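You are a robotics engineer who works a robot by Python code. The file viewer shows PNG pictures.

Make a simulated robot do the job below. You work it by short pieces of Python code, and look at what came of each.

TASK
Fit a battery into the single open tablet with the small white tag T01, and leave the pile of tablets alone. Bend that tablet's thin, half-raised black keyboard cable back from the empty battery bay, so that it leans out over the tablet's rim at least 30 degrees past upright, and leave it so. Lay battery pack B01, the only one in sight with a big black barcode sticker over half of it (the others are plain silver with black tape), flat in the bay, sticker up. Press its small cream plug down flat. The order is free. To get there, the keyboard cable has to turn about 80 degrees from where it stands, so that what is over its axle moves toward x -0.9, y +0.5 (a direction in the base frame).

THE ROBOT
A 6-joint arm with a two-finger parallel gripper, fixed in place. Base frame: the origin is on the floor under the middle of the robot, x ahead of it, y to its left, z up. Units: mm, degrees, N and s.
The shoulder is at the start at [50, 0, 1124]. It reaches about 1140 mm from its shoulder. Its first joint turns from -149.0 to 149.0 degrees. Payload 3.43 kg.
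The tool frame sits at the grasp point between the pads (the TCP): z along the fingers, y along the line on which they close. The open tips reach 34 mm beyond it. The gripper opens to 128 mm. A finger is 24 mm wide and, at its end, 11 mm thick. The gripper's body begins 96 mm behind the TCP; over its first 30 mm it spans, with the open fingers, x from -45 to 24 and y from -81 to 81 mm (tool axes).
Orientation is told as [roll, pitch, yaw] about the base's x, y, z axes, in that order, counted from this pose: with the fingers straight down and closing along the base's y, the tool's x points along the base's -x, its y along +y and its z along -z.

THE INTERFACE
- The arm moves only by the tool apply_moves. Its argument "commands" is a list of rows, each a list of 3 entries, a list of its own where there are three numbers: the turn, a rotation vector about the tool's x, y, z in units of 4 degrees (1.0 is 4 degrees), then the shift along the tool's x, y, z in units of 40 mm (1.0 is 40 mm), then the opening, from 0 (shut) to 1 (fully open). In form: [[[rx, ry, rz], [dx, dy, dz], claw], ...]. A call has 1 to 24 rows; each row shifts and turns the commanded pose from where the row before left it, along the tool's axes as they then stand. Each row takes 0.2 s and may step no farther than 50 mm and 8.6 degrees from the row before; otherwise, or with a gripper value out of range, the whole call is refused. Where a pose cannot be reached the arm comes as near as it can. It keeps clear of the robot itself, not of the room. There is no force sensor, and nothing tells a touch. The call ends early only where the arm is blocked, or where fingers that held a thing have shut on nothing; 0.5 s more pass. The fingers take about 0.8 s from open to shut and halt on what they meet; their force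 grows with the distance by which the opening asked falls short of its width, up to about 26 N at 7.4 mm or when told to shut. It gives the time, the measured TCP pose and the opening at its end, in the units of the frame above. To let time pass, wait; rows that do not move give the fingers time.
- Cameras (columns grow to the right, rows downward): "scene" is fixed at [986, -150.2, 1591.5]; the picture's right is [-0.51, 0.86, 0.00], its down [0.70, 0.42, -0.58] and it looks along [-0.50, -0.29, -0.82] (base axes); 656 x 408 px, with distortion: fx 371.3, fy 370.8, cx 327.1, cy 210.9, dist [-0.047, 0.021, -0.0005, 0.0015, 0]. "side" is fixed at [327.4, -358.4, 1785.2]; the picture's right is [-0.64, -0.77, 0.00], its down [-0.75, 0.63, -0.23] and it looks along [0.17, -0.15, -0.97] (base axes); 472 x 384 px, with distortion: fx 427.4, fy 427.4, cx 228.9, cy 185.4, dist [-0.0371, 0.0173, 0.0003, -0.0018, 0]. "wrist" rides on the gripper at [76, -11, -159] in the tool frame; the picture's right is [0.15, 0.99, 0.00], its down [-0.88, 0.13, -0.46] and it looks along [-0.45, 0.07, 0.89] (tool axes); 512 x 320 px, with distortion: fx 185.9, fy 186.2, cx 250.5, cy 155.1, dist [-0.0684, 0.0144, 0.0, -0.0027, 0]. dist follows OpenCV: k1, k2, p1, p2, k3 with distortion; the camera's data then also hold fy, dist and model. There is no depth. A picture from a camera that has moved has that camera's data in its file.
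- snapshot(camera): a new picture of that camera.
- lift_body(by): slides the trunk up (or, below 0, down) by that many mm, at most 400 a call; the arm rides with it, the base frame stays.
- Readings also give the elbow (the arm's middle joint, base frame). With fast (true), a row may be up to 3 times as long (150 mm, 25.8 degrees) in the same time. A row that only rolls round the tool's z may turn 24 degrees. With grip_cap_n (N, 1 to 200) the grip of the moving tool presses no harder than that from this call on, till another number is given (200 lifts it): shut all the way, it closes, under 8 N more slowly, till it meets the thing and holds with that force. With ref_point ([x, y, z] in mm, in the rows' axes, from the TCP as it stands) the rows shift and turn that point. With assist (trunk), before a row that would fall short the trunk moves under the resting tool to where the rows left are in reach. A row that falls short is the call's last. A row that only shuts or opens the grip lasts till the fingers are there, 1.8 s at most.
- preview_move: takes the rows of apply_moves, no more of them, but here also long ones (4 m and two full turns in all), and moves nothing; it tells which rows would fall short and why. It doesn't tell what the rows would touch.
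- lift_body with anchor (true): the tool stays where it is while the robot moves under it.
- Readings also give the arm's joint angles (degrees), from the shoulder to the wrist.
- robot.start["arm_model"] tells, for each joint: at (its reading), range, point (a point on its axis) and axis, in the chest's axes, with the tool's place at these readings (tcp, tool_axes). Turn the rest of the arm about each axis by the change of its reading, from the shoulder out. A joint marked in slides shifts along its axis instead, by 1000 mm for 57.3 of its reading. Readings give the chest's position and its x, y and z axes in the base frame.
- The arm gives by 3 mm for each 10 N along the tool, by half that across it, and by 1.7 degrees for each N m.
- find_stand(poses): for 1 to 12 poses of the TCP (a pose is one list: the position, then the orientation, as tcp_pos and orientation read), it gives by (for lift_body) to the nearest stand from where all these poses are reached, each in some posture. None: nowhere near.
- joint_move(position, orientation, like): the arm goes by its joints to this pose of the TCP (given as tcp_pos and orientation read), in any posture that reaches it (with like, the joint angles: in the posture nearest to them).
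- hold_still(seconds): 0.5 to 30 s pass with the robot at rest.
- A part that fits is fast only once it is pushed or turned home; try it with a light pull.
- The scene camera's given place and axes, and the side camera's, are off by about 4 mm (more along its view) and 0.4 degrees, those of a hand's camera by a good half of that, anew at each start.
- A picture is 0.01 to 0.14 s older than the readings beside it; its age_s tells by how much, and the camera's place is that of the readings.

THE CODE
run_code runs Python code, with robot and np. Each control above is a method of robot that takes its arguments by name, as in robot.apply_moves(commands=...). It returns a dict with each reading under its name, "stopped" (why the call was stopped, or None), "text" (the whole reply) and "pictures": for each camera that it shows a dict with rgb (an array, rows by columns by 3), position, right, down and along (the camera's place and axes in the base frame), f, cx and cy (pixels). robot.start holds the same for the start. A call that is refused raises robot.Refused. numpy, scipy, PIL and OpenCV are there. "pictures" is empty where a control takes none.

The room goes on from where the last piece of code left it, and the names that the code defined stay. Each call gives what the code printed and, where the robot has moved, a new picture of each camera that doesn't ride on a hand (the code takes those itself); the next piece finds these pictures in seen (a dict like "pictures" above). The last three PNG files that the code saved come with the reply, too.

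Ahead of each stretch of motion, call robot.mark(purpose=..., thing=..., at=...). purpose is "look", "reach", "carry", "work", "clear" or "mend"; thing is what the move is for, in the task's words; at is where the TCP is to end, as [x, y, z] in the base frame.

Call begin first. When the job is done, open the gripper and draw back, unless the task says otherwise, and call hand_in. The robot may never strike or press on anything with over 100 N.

Request:
begin()

```text
The code runs in /workdir/runs/start0.
clock: 0.0
tcp_pos: [74.6, -589.2, 960.3]
orientation: [0.0, 0.1, 0.0]
gripper_width: 127.9
joint angles: [87.6, 98.0, 0.0, 4.3, 0.0, -98.0, -87.6]
elbow: [72.5, -489.5, 1193.3]
trunk travel left (down, up): [-599.0, 111.0]
chest position: [-0.5, -0.4, 1123.6]
chest axes: [[1.0, 0.0002, 0.0002], [-0.0002, 1.0, 0.0], [-0.0002, 0.0, 1.0]]
at 0 s; pictures: scene, side
```

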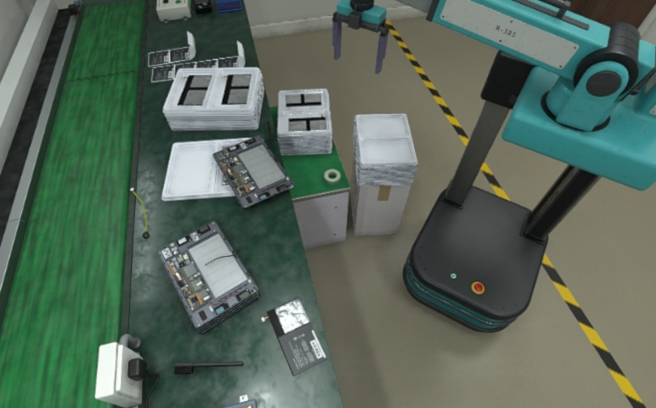

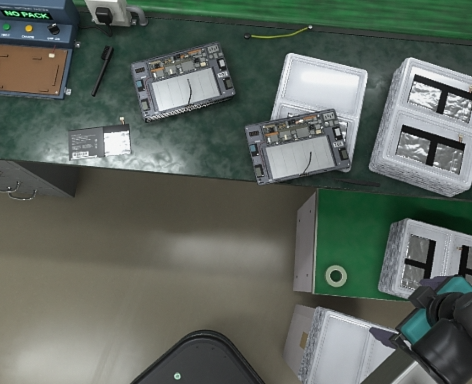

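```python
import cv2, json
from PIL import Image
print({k:v for k,v in robot.start.items() if k not in('pictures',)})
P=robot.start['pictures']
for k,v in P.items():
    print(k,{a:b for a,b in v.items() if a!='rgb'})
def up(img,box,s,name):
    x0,y0,x1,y1=box
    Image.fromarray(img[y0:y1,x0:x1]).resize(((x1-x0)*s,(y1-y0)*s),Image.BICUBIC).save(name)
up(P['scene']['rgb'],(140,120,350,400),4,'a.png')
up(P['side']['rgb'],(50,20,380,200),4,'b.png')
w=robot.snapshot(camera='wrist')
print(w['text'])
up(w['pictures']['wrist']['rgb'],(0,0,512,320),2,'c.png')
```

```text
{'stopped': None, 'text': 'clock: 0.0\ntcp_pos: [74.6, -589.2, 960.3]\norientation: [0.0, 0.1, 0.0]\ngripper_width: 127.9\njoint angles: [87.6, 98.0, 0.0, 4.3, 0.0, -98.0, -87.6]\nelbow: [72.5, -489.5, 1193.3]\ntrunk travel left (down, up): [-599.0, 111.0]\nchest position: [-0.5, -0.4, 1123.6]\nchest axes: [[1.0, 0.0002, 0.0002], [-0.0002, 1.0, 0.0], [-0.0002, 0.0, 1.0]]', 'clock': 0.0, 'tcp_pos': [74.6, -589.2, 960.3], 'orientation': [0.0, 0.1, 0.0], 'gripper_width': 127.9, 'joint angles': [87.6, 98.0, 0.0, 4.3, 0.0, -98.0, -87.6], 'elbow': [72.5, -489.5, 1193.3], 'trunk travel left (down, up)': [-599.0, 111.0], 'chest position': [-0.5, -0.4, 1123.6], 'chest axes': [[1.0, 0.0002, 0.0002], [-0.0002, 1.0, 0.0], [-0.0002, 0.0, 1.0]], 'arm_model': {'at': [87.6, 98.03, 0.0, 4.3, 0.0, -98.03, -87.61], 'range': [[-147.0, 147.0], [38.0, 138.0], [0.0, 0.0], [0.0, 22.0], [-164.0, 164.0], [-115.0, 115.0], [-172.0, 172.0]], 'point': [[50.2, 0.0, -129.9], [50.2, 0.0, 0.1], [66.9, -395.7, 56.0], [70.8, -489.8, 69.3], [70.8, -489.8, 69.3], [75.0, -588.7, 83.3], [75.0, -588.7, 18.3]], 'axis': [[-0.0002, 0.0, -1.0], [-0.9991, -0.0419, 0.0002], [0.0, 0.0, 0.0], [0.0416, -0.9893, 0.1397], [0.0416, -0.9893, 0.1397], [-0.9991, -0.0419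, 0.0003], [-0.0003, 0.0, -1.0]], 'slides': [False, False, False, True, False, False, False], 'tcp': [74.9, -588.7, -162.7], 'tool_axes': [[-1.0, -0.0002, 0.0003], [-0.0002, 1.0, 0.0], [-0.0003, 0.0, -1.0]]}}
scene {'position': array([ 986. , -150.2, 1591.5]), 'right': array([-0.5079,  0.8614,  0.    ]), 'down': array([ 0.7047,  0.4155, -0.5751]), 'along': array([-0.4954, -0.2921, -0.8181]), 'f': 371.3, 'cx': 327.1, 'cy': 210.9, 'fy': 370.8, 'dist': array([-0.047 ,  0.021 , -0.0005,  0.0015,  0.    ]), 'model': 'radial', 'age_s': 0.026}
wrist {'position': array([  -2.5, -599.4, 1120.3]), 'right': array([-1.458e-01,  9.893e-01,  9.000e-04]), 'down': array([0.8805, 0.1293, 0.4562]), 'along': array([ 0.4511,  0.0673, -0.89  ]), 'f': 185.9, 'cx': 250.5, 'cy': 155.1, 'fy': 186.2, 'dist': array([-0.0684,  0.0144,  0.    , -0.0027,  0.    ]), 'model': 'radial', 'age_s': 0.036}
side {'position': array([ 327.4, -358.4, 1785.2]), 'right': array([-0.6438, -0.7652,  0.    ]), 'down': array([-0.7452,  0.627 , -0.2271]), 'along': array([ 0.1738, -0.1462, -0.9739]), 'f': 427.4, 'cx': 228.9, 'cy': 185.4, 'fy': 427.4, 'dist': array([-0.0371,  0.0173,  0.0003, -0.0018,  0.    ]), 'model': 'radial', 'age_s': 0.04}
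taken
at 0 s; pictures: a.png, b.png, c.png
```

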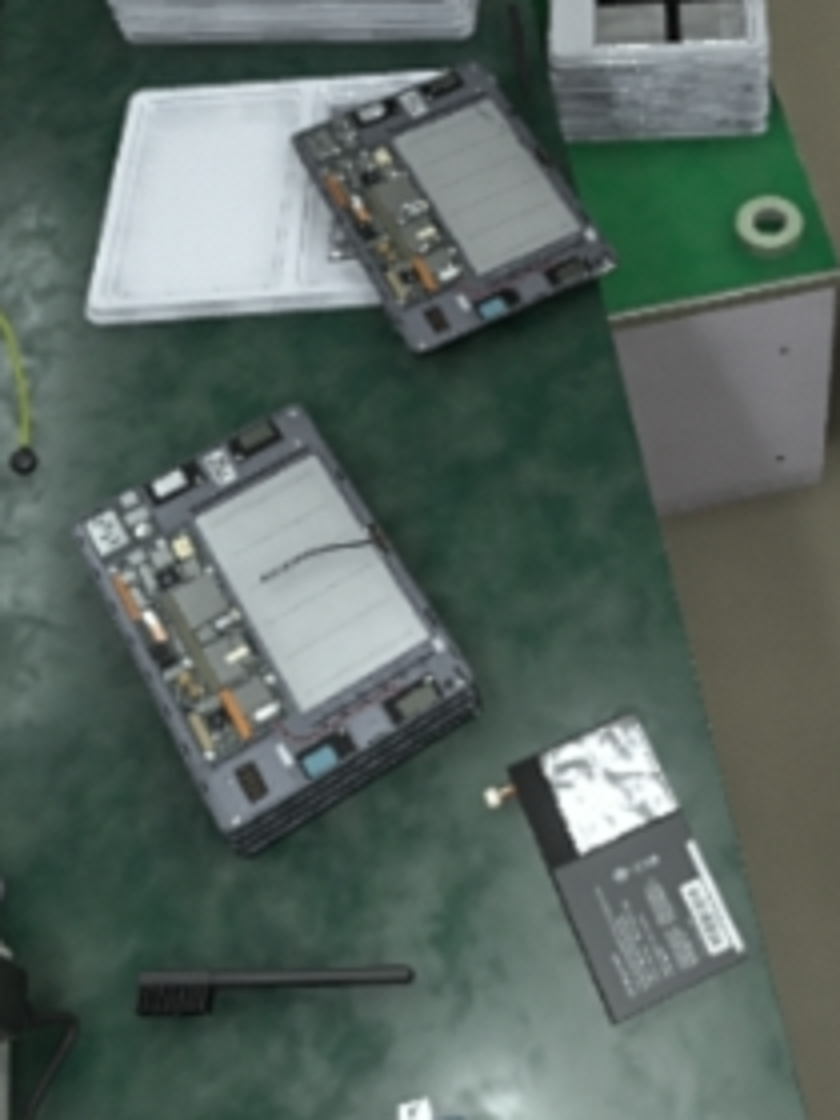

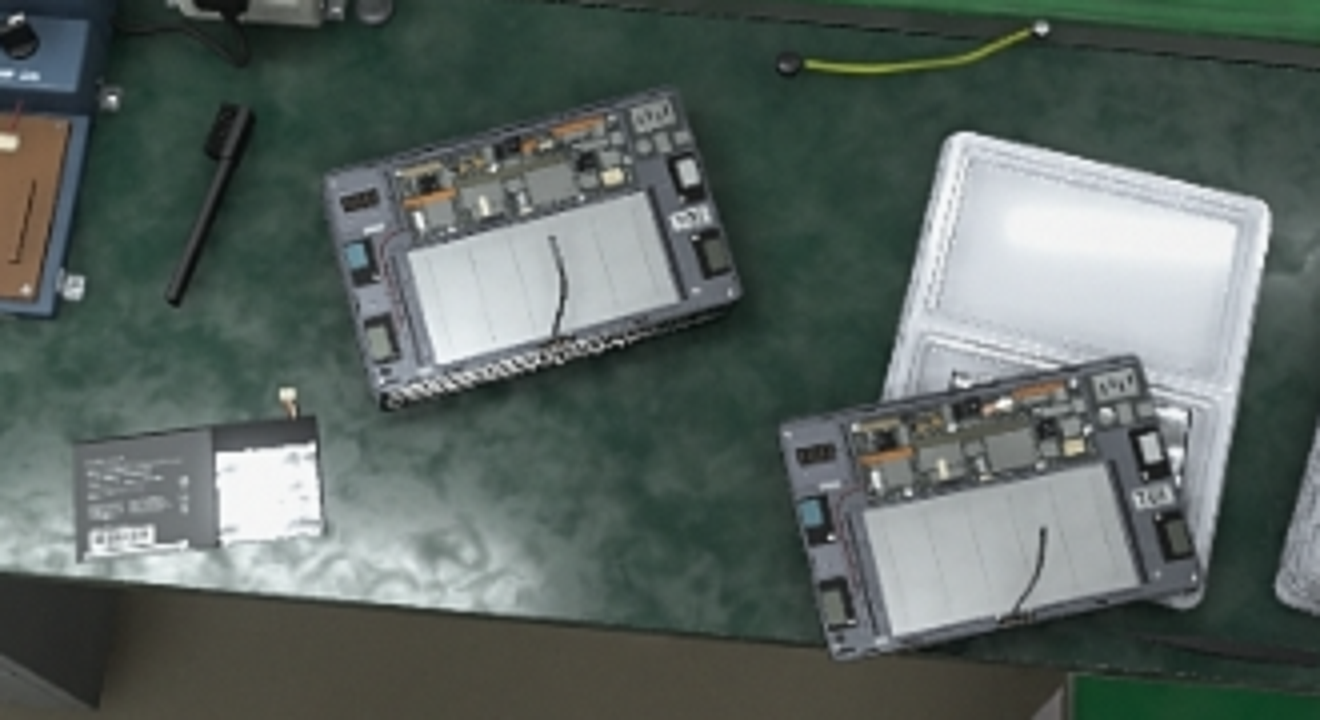

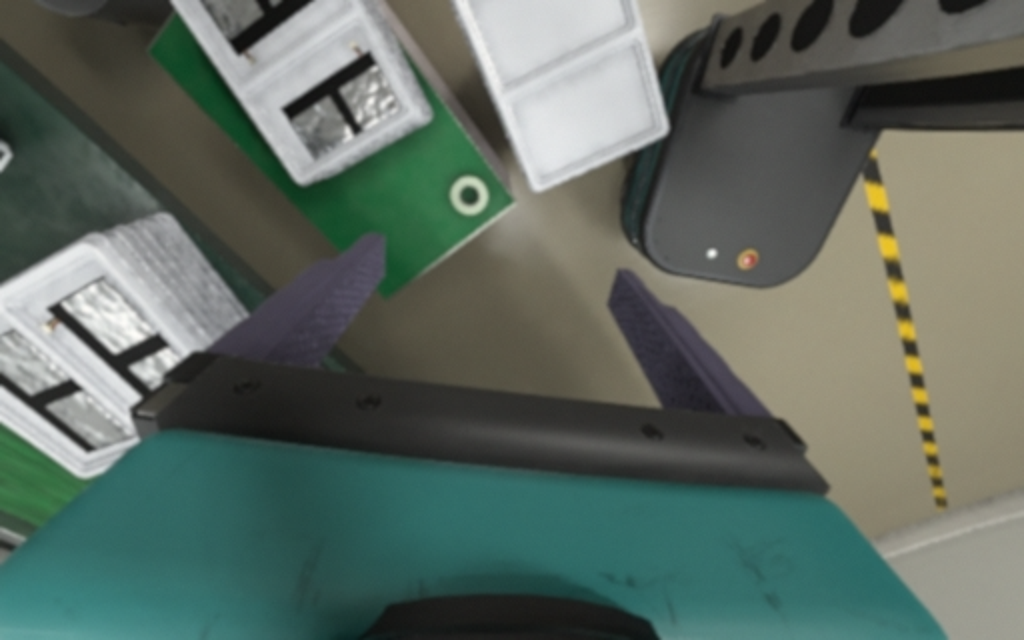

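```python
from scipy.spatial.transform import Rotation as Rot
from PIL import ImageDraw
def avg(cam,n=8):
    ps=[robot.snapshot(camera=cam)['pictures'][cam] for _ in range(n)]
    d=dict(ps[-1]); d['rgb']=np.clip(np.mean([p['rgb'].astype(float) for p in ps],0)+.5,0,255).astype(np.uint8)
    return d
def KD(c): return np.array([[c['f'],0,c['cx']],[0,c['fy'],c['cy']],[0,0,1.]]),np.array(c['dist'],float)
def RC(c):
    R=np.array([c['right'],c['down'],c['along']]);u,s,v=np.linalg.svd(R);return u@v
def ray(c,uv):
    K,D=KD(c)
    n=cv2.undistortPointsIter(np.array([[uv]],float),K,D,None,None,(3,100,1e-9))[0,0]
    d=RC(c).T@np.array([n[0],n[1],1]);return np.array(c['position'],float),d/np.linalg.norm(d)
def proj(c,p):
    K,D=KD(c);p=np.atleast_2d(np.array(p,float))
    q=(p-c['position'])@RC(c).T
    return cv2.projectPoints(q,np.zeros(3),np.zeros(3),K,D)[0][:,0]
def onz(c,uv,z):
    o,d=ray(c,uv);return o+d*(z-o[2])/d[2]
def tri(obs):
    A=np.zeros((3,3));b=np.zeros(3);rs=[ray(c,uv) for c,uv in obs]
    for o,d in rs:
        M=np.eye(3)-np.outer(d,d);A+=M;b+=M@o
    p=np.linalg.solve(A,b)
    return p,[round(float(np.linalg.norm(np.cross(p-o,d))),1) for o,d in rs]
def zoom(c,box,s,name,pts=None,lines=None,gain=1.0,gamma=1.0,step=10):
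    x0,y0,x1,y1=box
    a=c['rgb'][y0:y1,x0:x1].astype(float)/255
    a=(np.clip(a*gain,0,1)**gamma*255).astype(np.uint8)
    im=Image.fromarray(a).resize(((x1-x0)*s,(y1-y0)*s),Image.LANCZOS)
    d=ImageDraw.Draw(im)
    T=lambda u:((u[0]-x0+.5)*s,(u[1]-y0+.5)*s)
    for x in range((x0+step-1)//step*step,x1,step):
        X=T((x,0))[0];d.line([(X,0),(X,8)],fill='yellow');d.text((X+2,8),str(x),fill='yellow')
    for y in range((y0+step-1)//step*step,y1,step):
        Y=T((0,y))[1];d.line([(0,Y),(8,Y)],fill='yellow');d.text((10,Y-5),str(y),fill='yellow')
    if pts is not None:
        for u in proj(c,pts):
            X,Y=T(u);d.ellipse([X-3,Y-3,X+3,Y+3],outline='red')
    if lines is not None:
        for L in lines:
            L=np.array(L,float);Q=np.concatenate([np.linspace(L[i],L[i+1],10) for i in range(len(L)-1)])
            d.line([T(u) for u in proj(c,Q)],fill='red')
    im.save(name)
def unz(box,s,X,Y): return (box[0]+X/s-.5,box[1]+Y/s-.5)
S0=avg('scene');D0=avg('side')
bS=(200,125,305,220);bD=(235,100,360,195)
zoom(S0,bS,10,'a.png');zoom(D0,bD,10,'b.png')
print(robot.snapshot(camera='side')['text'])
```

```text
taken
at 0 s; pictures: a.png, b.png
```

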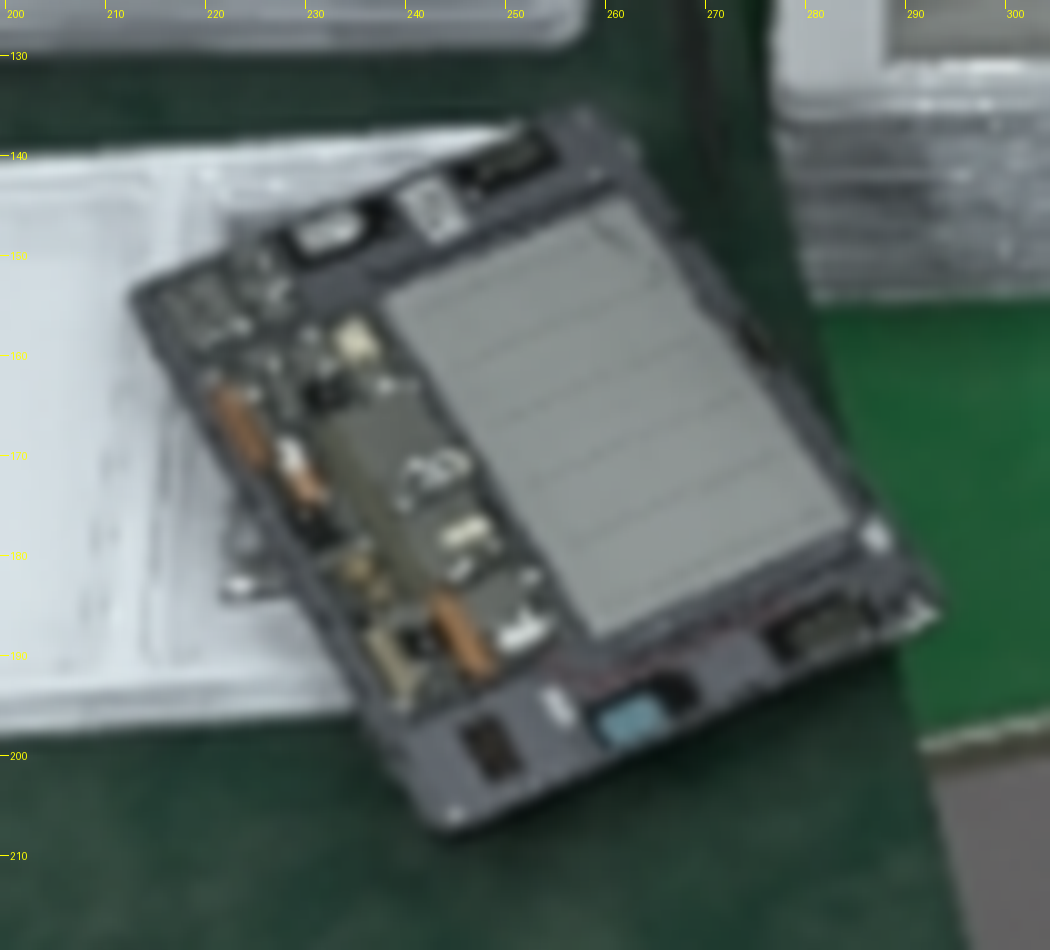

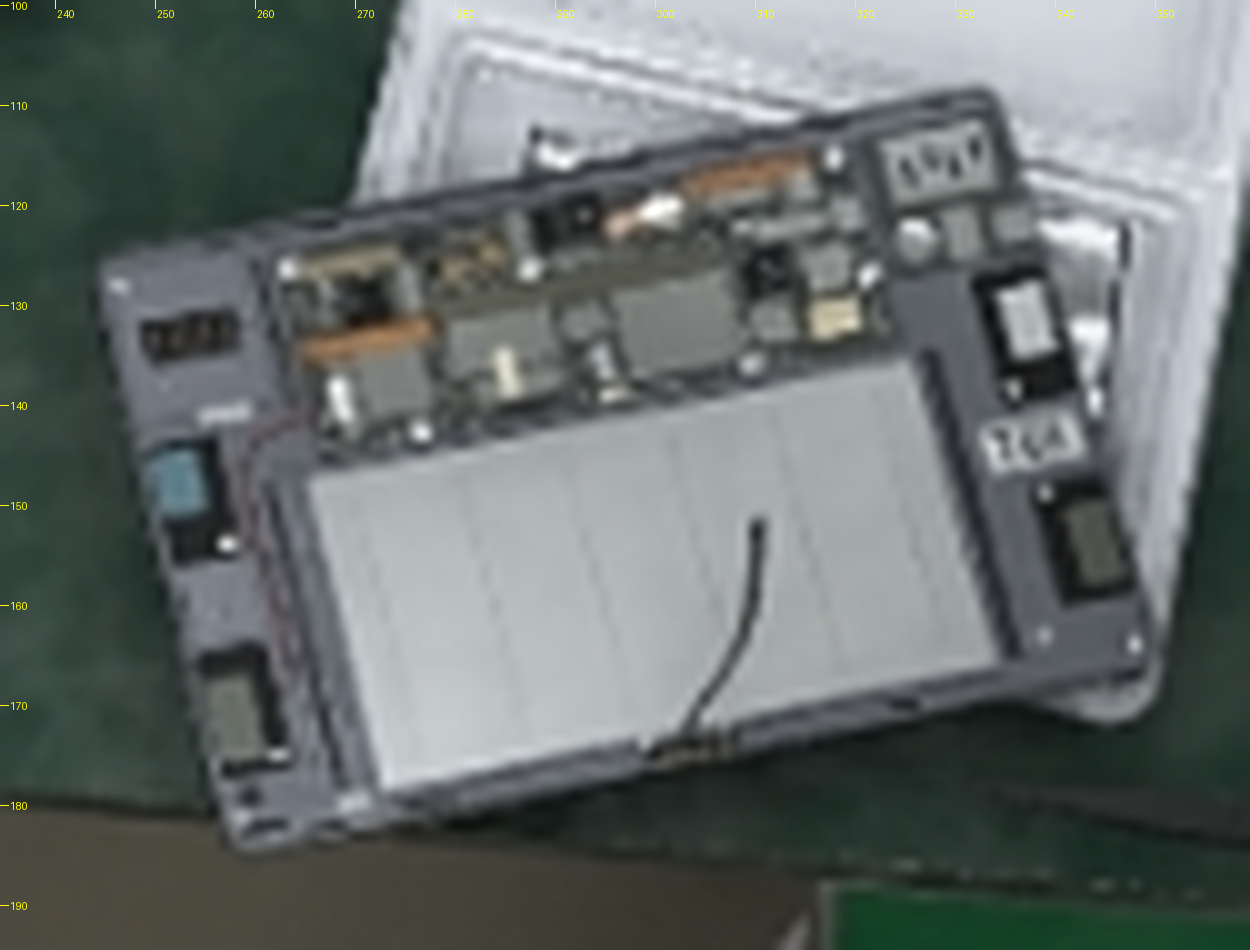

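```python
pairs={'bay_socketcorner':((385,297),(912,360)),'bay_hingeT':((622,196),(1000,662)),'bay_hingeL':((853,521),(385,790)),'bay_boardL':((598,638),(308,482)),
'socket':((354,340),(834,316)),'tag':((433,208),(1032,441)),'blue':((634,717),(180,480)),'cabletip':((592,226),(759,520)),'cablebase':((748,335),(688,745)),
'screw':((455,815),(119,286)),'white':((328,232),(1026,318)),'label':((558,707),(226,413)),'darkrect':((491,750),(189,335)),'spk':((820,628),(235,715)),'spk2':((510,163),(1090,545))}
X={}
for k,(a,b) in pairs.items():
    p,e=tri([(S0,unz(bS,10,*a)),(D0,unz(bD,10,*b))]);X[k]=p;print(k,p.round(1),e)
bS2=(250,290,340,385);bD2=(60,108,140,170)
zoom(S0,bS2,10,'a.png');zoom(D0,bD2,14,'b.png')
```

```text
bay_socketcorner [ 449.7 -777.6  778.1] [0.7, 0.7]
bay_hingeT [ 378.6 -741.   777.7] [1.0, 1.0]
bay_hingeL [ 451.8 -604.   779.2] [1.6, 1.6]
bay_boardL [ 523.1 -641.7  778.5] [1.8, 1.8]
socket [ 470.7 -770.   782.1] [1.9, 1.9]
tag [ 414.8 -785.1  781.5] [1.3, 1.3]
blue [ 542.6 -615.8  781.8] [0.6, 0.6]
cabletip [ 436.7 -698.7  836.8] [0.6, 0.6]
cablebase [ 412.4 -666.8  786.1] [2.4, 2.4]
screw [ 592.2 -639.2  778. ] [1.4, 1.4]
white [ 439.3 -806.3  781.6] [1.4, 1.4]
label [ 549.1 -636.9  779.5] [1.0, 1.0]
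darkrect [ 570.6 -643.4  779.8] [1.2, 1.2]
spk [ 489.5 -588.7  780.3] [2.1, 2.1]
spk2 [ 386.  -778.2  779.7] [1.1, 1.1]
at 0 s; pictures: a.png, b.png
```

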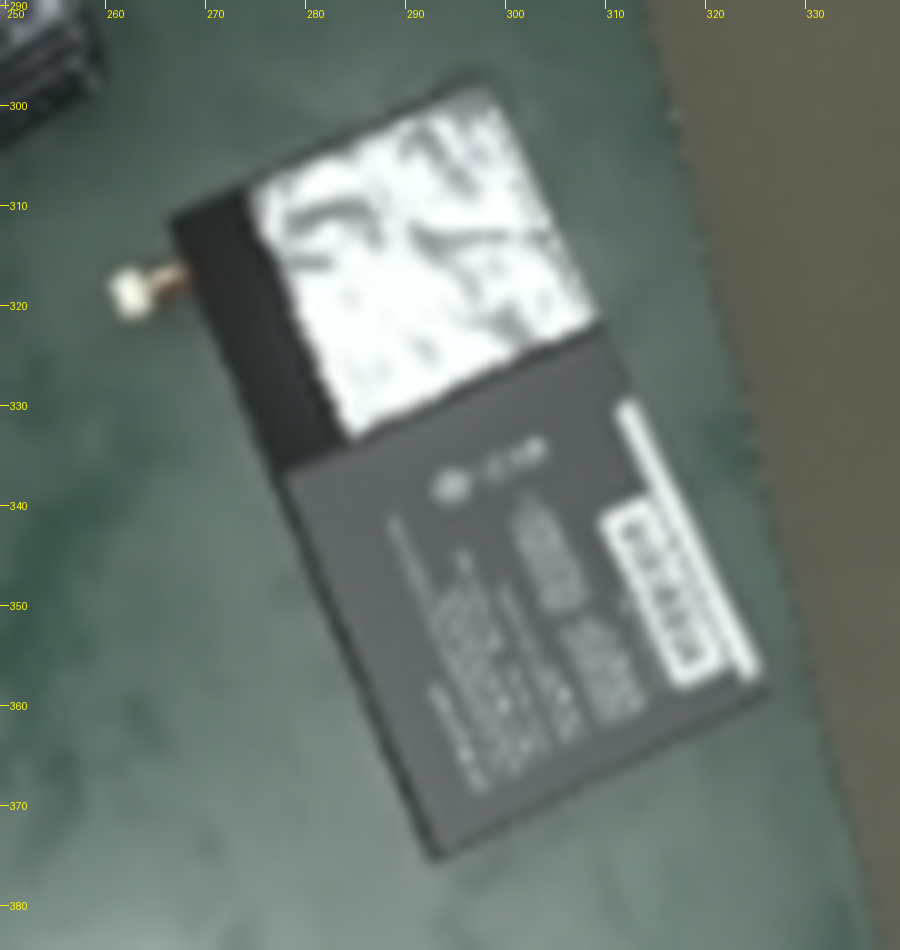

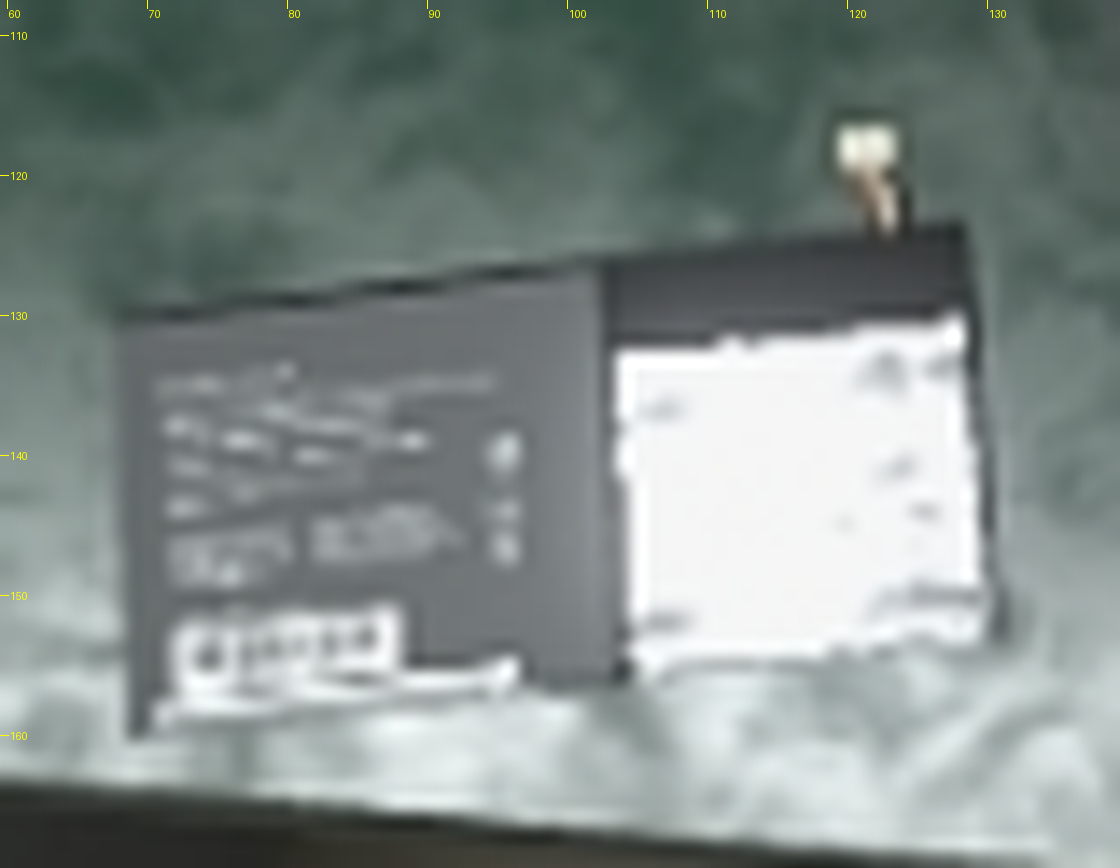

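```python
pairs={'b_plugc':((168,220),(964,224)),'b_2':((484,78),(1000,640)),'b_3':((768,688),(130,742)),'b_4':((436,860),(117,320)),
'plug':((131,293),(866,146)),'lead0':((184,274),(886,230)),'logo':((451,486),(505,450)),'silv':((350,438),(615,347)),'lab':((663,592),(286,648))}
for k,(a,b) in pairs.items():
    p,e=tri([(S0,unz(bS2,10,*a)),(D0,unz(bD2,14,*b))]);X[k]=p;print(k,p.round(1),e)
def da(a,b):
    v=X[b]-X[a];print(a,b,np.linalg.norm(v).round(1),np.degrees(np.arctan2(v[1],v[0])).round(1))
da('b_plugc','b_2');da('b_4','b_3');da('b_plugc','b_4');da('b_2','b_3')
da('bay_socketcorner','bay_hingeT');da('bay_boardL','bay_hingeL');da('bay_socketcorner','bay_boardL');da('bay_hingeT','bay_hingeL')
zoom(S0,(0,0,656,408),2,'a.png',step=50);zoom(D0,(0,0,472,384),3,'b.png',step=50)
zoom(S0,(150,210,270,340),8,'c.png')
```

```text
b_plugc [ 799.1 -421.5  762.9] [1.3, 1.3]
b_2 [ 732.3 -378.6  760.6] [1.0, 1.0]
b_3 [ 817.6 -249.1  761.7] [2.3, 2.3]
b_4 [ 883.8 -292.3  762.9] [1.0, 1.0]
plug [ 819.  -416.3  770.6] [1.1, 1.1]
lead0 [ 807.5 -410.3  763.1] [1.8, 1.8]
logo [ 817.1 -331.9  764.5] [1.1, 1.1]
silv [ 819.9 -357.9  764.3] [0.3, 0.3]
lab [ 812.6 -279.8  763.6] [1.2, 1.2]
b_plugc b_2 79.4 147.3
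b_4 b_3 79.0 146.9
b_plugc b_4 154.5 56.8
b_2 b_3 155.1 56.6
bay_socketcorner bay_hingeT 79.9 152.8
bay_boardL bay_hingeL 80.7 152.1
bay_socketcorner bay_boardL 154.4 61.6
bay_hingeT bay_hingeL 155.4 61.9
at 0 s; pictures: a.png, b.png, c.png
```

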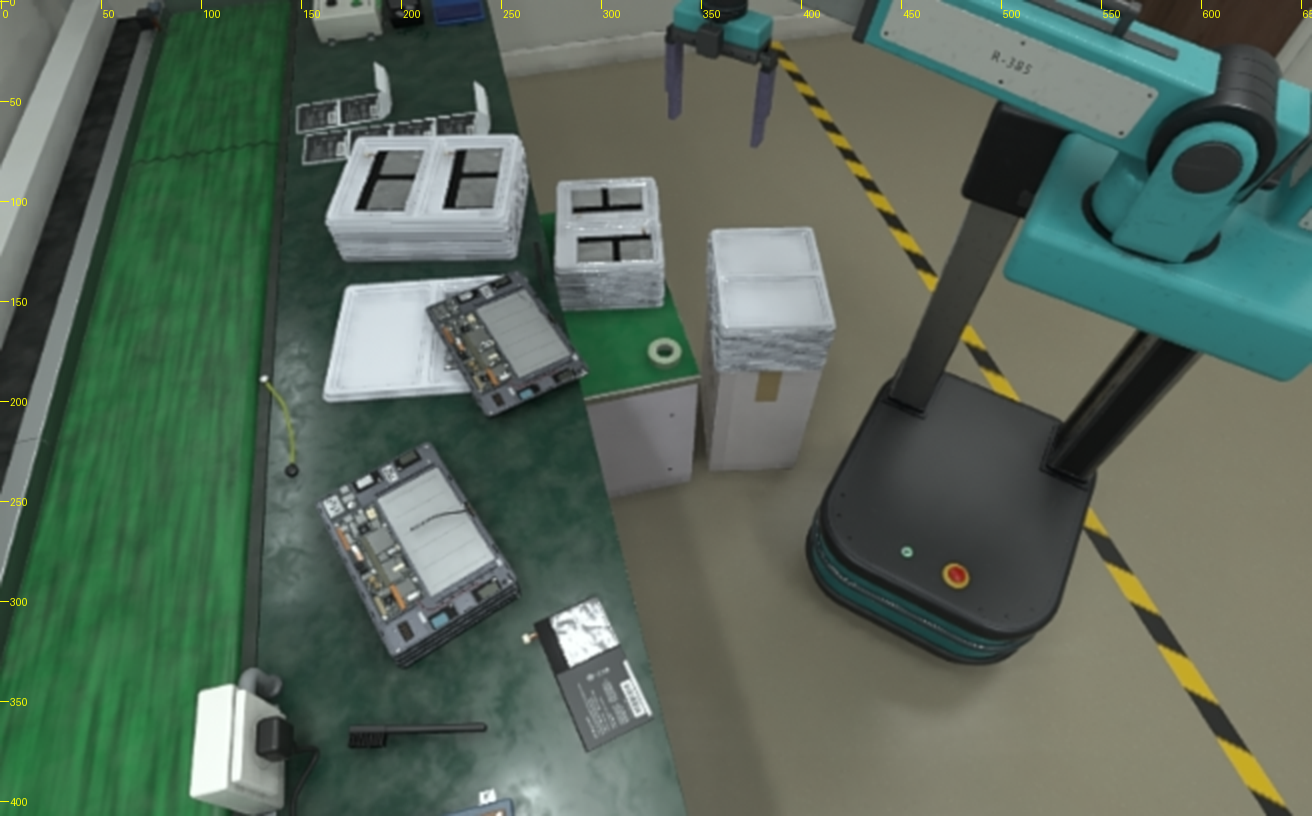

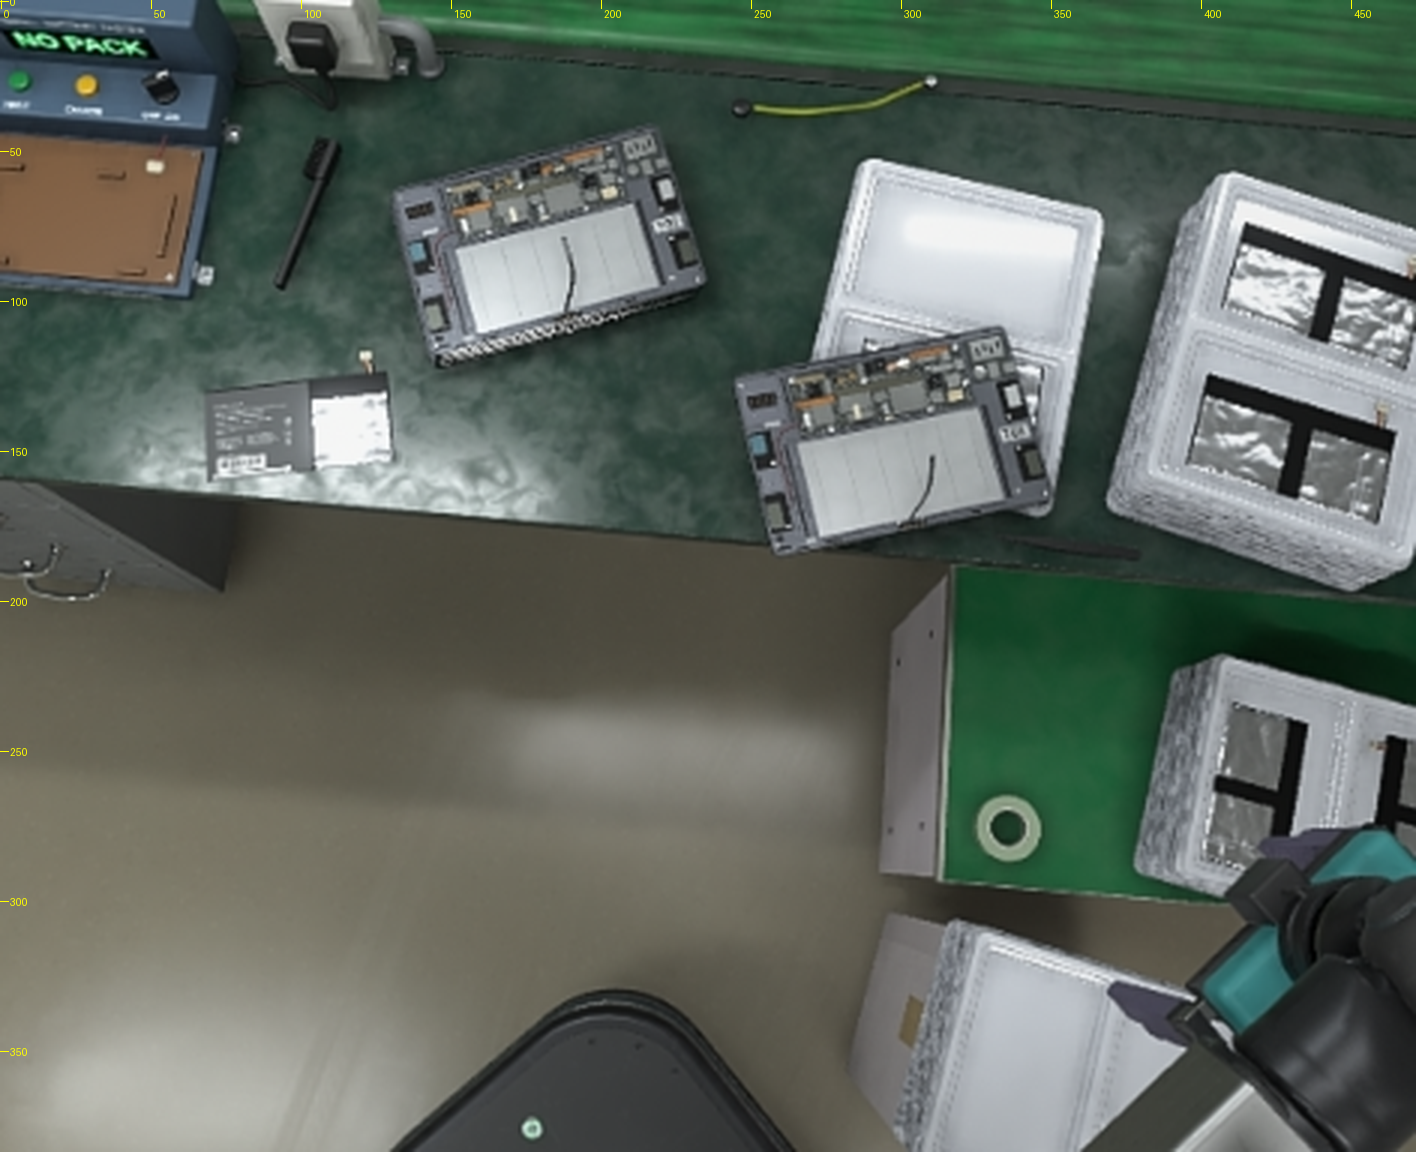

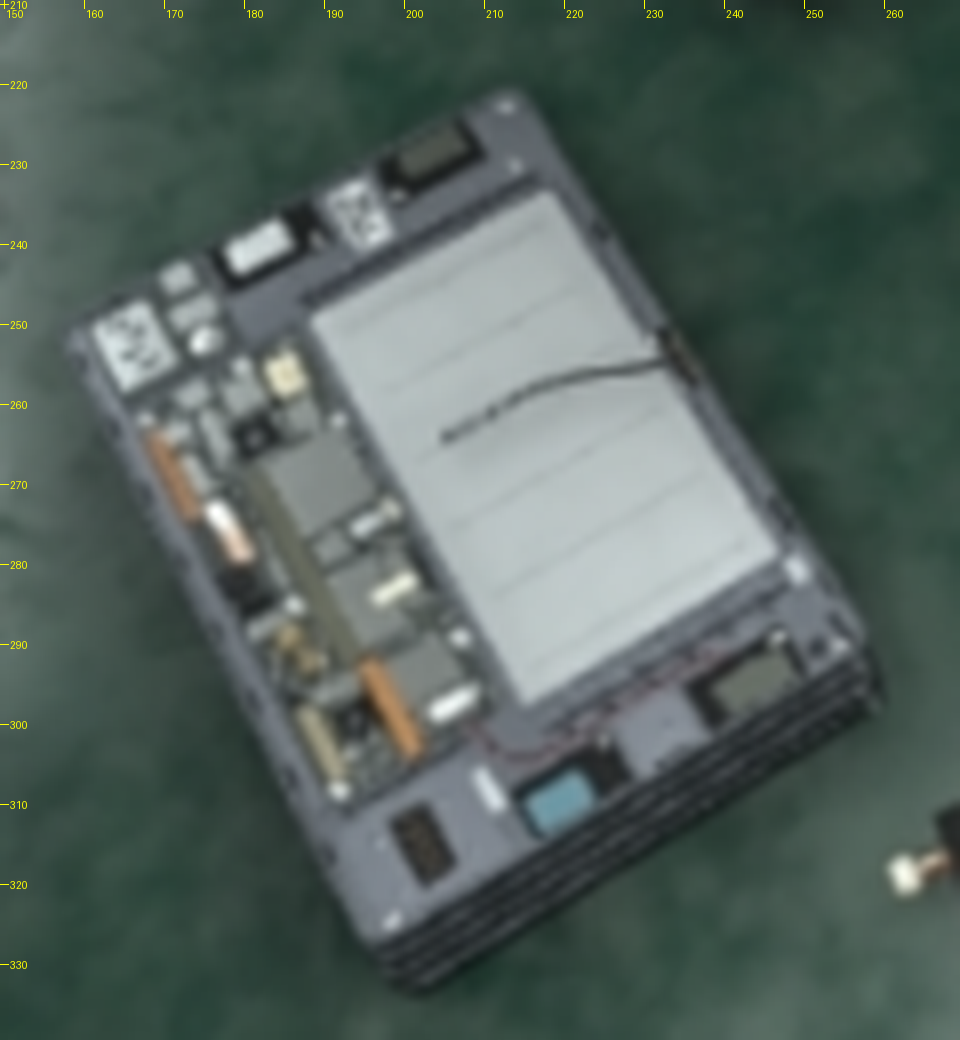

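```python
R0=np.diag([-1.,1,-1])
def RM(o): return Rot.from_euler('xyz',o,degrees=True).as_matrix()@R0
def OR(R): return Rot.from_matrix(R@R0).as_euler('xyz',degrees=True)
cmd={'p':np.array(robot.start['tcp_pos'],float),'R':RM([0,0,0]),'c':1.0}
log=[]
def mkrows(poses):
    p,R=cmd['p'].copy(),cmd['R'].copy();rows=[]
    for q,Q,c in poses:
        rv=np.degrees(Rot.from_matrix(R.T@Q).as_rotvec())/4;d=R.T@(np.array(q)-p)/40
        rows.append([[float(x) for x in rv],[float(x) for x in d],float(np.clip(c,0,1))]);p,R=np.array(q,float),Q
    return rows
def seg(p1,o1,c1,n,start=None,ease=True):
    p0,Ra,c0=start if start is not None else (cmd['p'],cmd['R'],cmd['c'])
    Rb=RM(o1);rv=Rot.from_matrix(Ra.T@Rb).as_rotvec();out=[]
    for i in range(1,n+1):
        t=i/n;s=(0.5*t+0.5*(3*t*t-2*t**3)) if ease else t
        out.append((p0+(np.array(p1,float)-p0)*s,Ra@Rot.from_rotvec(rv*s).as_matrix(),c0+(c1-c0)*s))
    return out
def go(poses,**kw):
    r=robot.apply_moves(commands=mkrows(poses),**kw)
    cmd['p'],cmd['R'],cmd['c']=np.array(poses[-1][0],float),poses[-1][1],poses[-1][2]
    log.append((dict(cmd),{k:v for k,v in r.items() if k!='pictures'}))
    print(r['text']);print('cmd',cmd['p'].round(1),OR(cmd['R']).round(2),'meas-cmd',(np.array(r['tcp_pos'])-cmd['p']).round(1),'stopped',r['stopped'])
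    return r
W0=avg('wrist')
zoom(W0,(100,90,400,230),5,'a.png',gamma=.7)
a=np.radians(62);V=np.array([np.cos(a),np.sin(a),0]);U=np.array([np.sin(a),-np.cos(a),0]);Z=np.array([0,0,1.])
print(robot.find_stand(poses=[[458,-707,830,0,0,62],[370,-660,840,0,0,62],[808,-335,795,0,0,57],[470,-770,815,0,0,62]])['text'])
print(robot.preview_move(commands=mkrows(seg([385,-680,915],[0,0,62],0.4,11)))['text'])
```

```text
by: None
every row is in reach
at 0 s; pictures: scene, side, a.png
```

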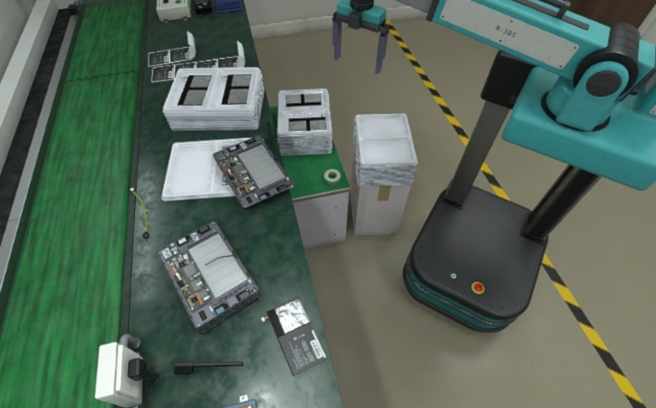

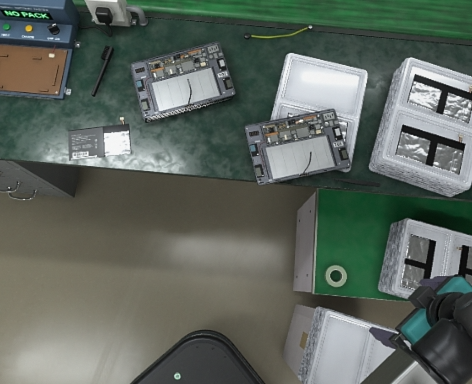

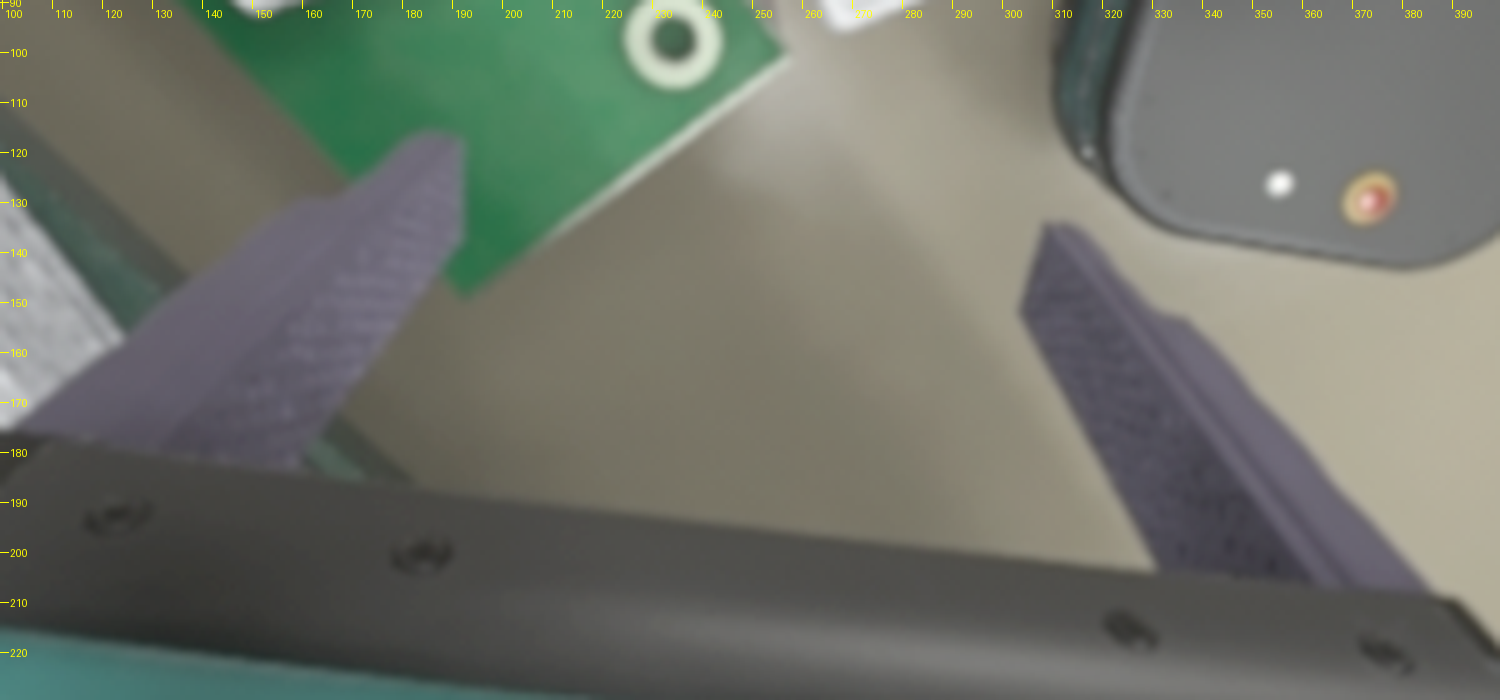

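```python
for ps in [[458,-707,830,0,0,62],[370,-660,840,0,0,62],[808,-335,795,0,0,57],[470,-770,815,0,0,62],[451,-691,815,0,0,62]]:
    print(ps,robot.find_stand(poses=[ps])['text'], '|', robot.preview_move(commands=mkrows(seg(ps[:3],ps[3:],0.4,20)))['text'])
r=robot.start
def T2B(pt,r): return np.array(r['tcp_pos'])+np.array(pt,float)@RM(r['orientation']).T
L=[]
for s in(-1,1):
    L.append(T2B([[12,s*64,-40],[12,s*64,34],[-12,s*64,34],[-12,s*64,-40]],r));L.append(T2B([[12,s*64,34],[12,s*75,34],[12,s*75,0]],r))
zoom(W0,(150,100,350,190),7,'a.png',gamma=.7,lines=L)
zoom(S0,(320,0,400,85),12,'b.png',gamma=.7,lines=L)
zoom(D0,(350,260,472,384),8,'c.png',gamma=.7,lines=L)
print(RM(r['orientation']).T@(W0['position']-r['tcp_pos']))
```

```text
[458, -707, 830, 0, 0, 62] by: 0.0 | every row is in reach
[370, -660, 840, 0, 0, 62] by: 0.0 | every row is in reach
[808, -335, 795, 0, 0, 57] by: 0.0 | every row is in reach
[470, -770, 815, 0, 0, 62] by: None | every row is in reach
[451, -691, 815, 0, 0, 62] by: 0.0 | every row is in reach
[  77.37913511  -10.2        -159.86519149]
at 0 s; pictures: scene, side, a.png, b.png, c.png
```

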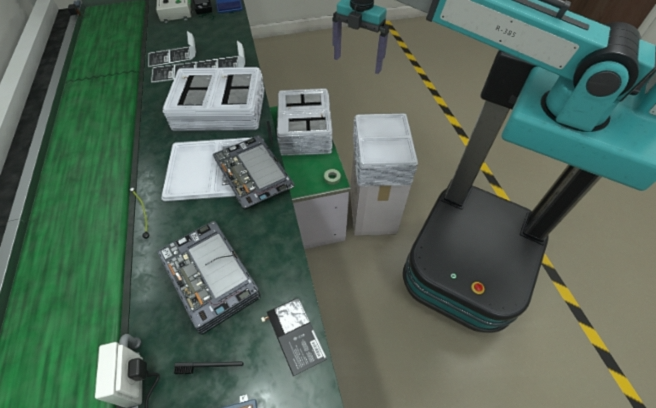

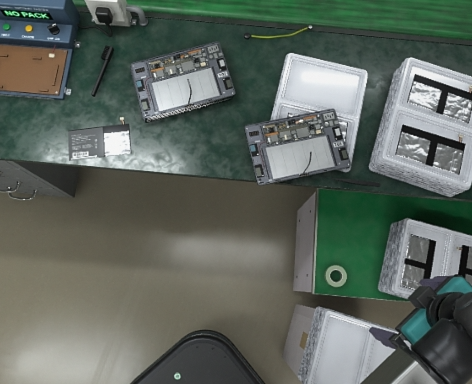

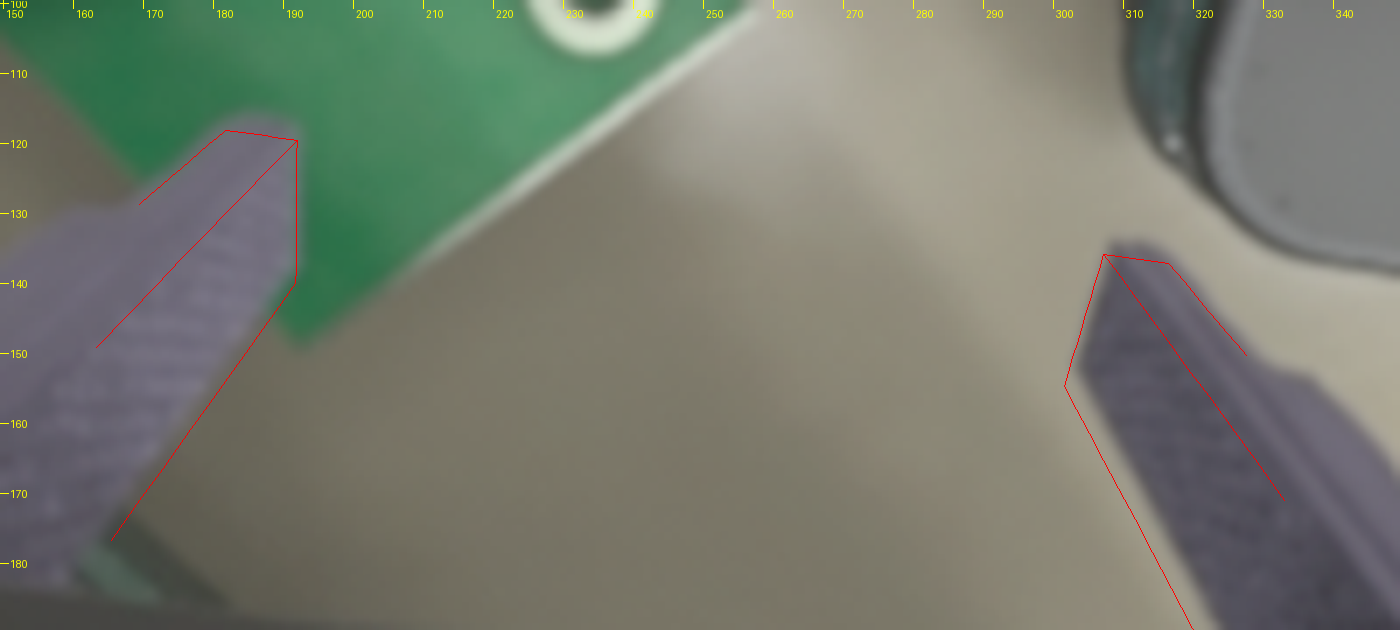

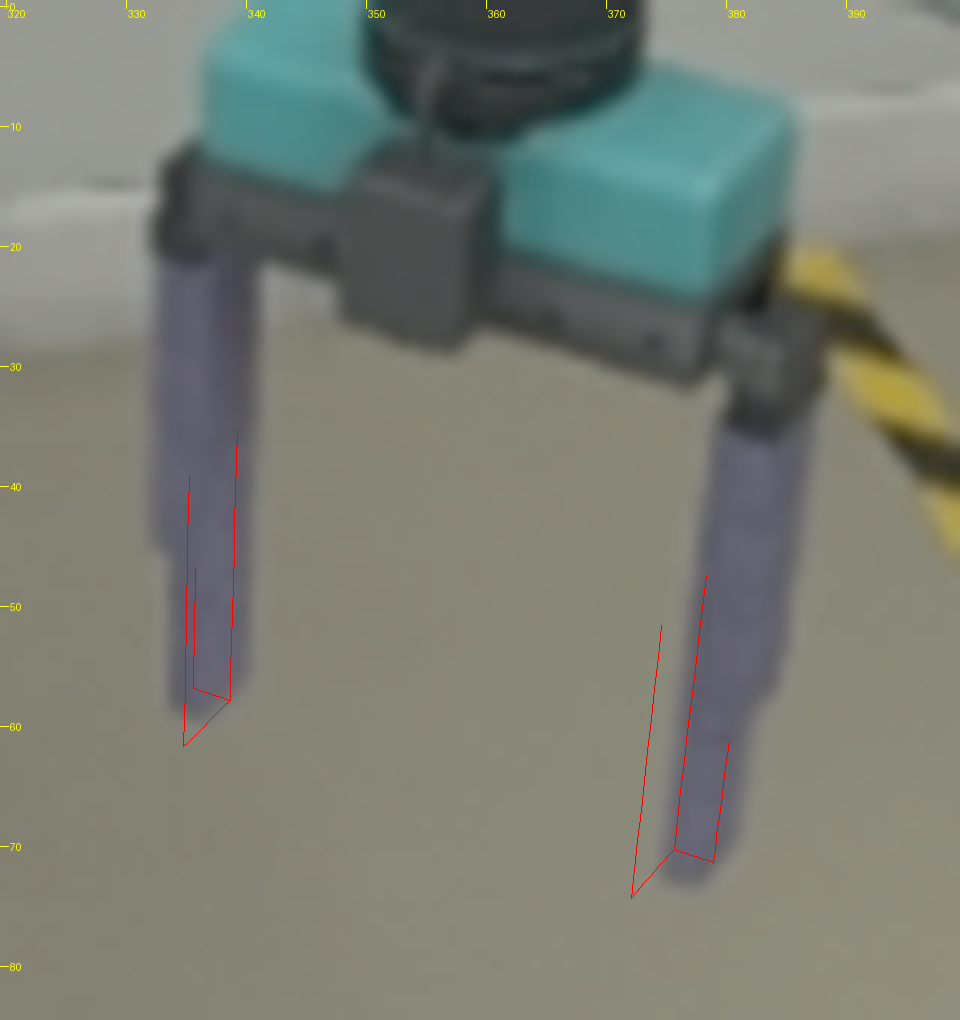

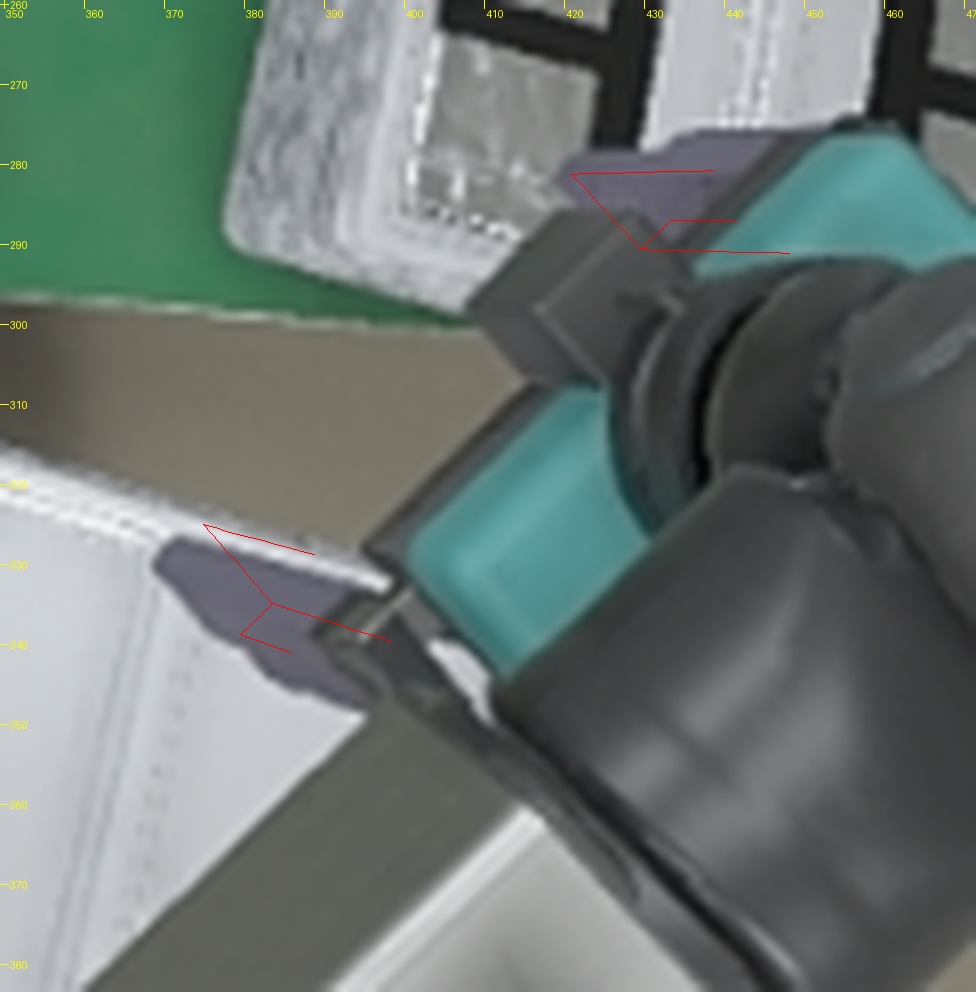

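```python
robot.mark(purpose='reach',thing='keyboard cable of tablet T01',at=[462,-708,845])
r1=go(seg([385,-682,915],[0,0,62],0.0,12))
W1=avg('wrist');S1=avg('scene');D1=avg('side')
zoom(W1,(0,0,512,320),3,'a.png',step=50)
zoom(W1,(110,20,330,200),7,'b.png')
```

```text
clock: 3.0
tcp_pos: [384.6, -682.9, 915.6]
orientation: [0.2, -0.1, 61.9]
gripper_width: 0.1
joint angles: [63.8, 92.8, 0.0, 13.8, -0.1, -93.1, -125.7]
elbow: [341.1, -593.9, 1157.1]
joints allow a turn about the tool's z of: [290.0, -40.0]
trunk travel left (down, up): [-599.0, 111.0]
chest position: [-0.6, -0.5, 1123.6]
chest axes: [[1.0, 0.0002, 0.0003], [-0.0002, 1.0, 0.0001], [-0.0003, -0.0001, 1.0]]
cmd [ 385. -682.  915.] [ 0.  0. 62.] meas-cmd [-0.4 -0.9  0.6] stopped None
at 3 s; pictures: scene, side, a.png, b.png
```

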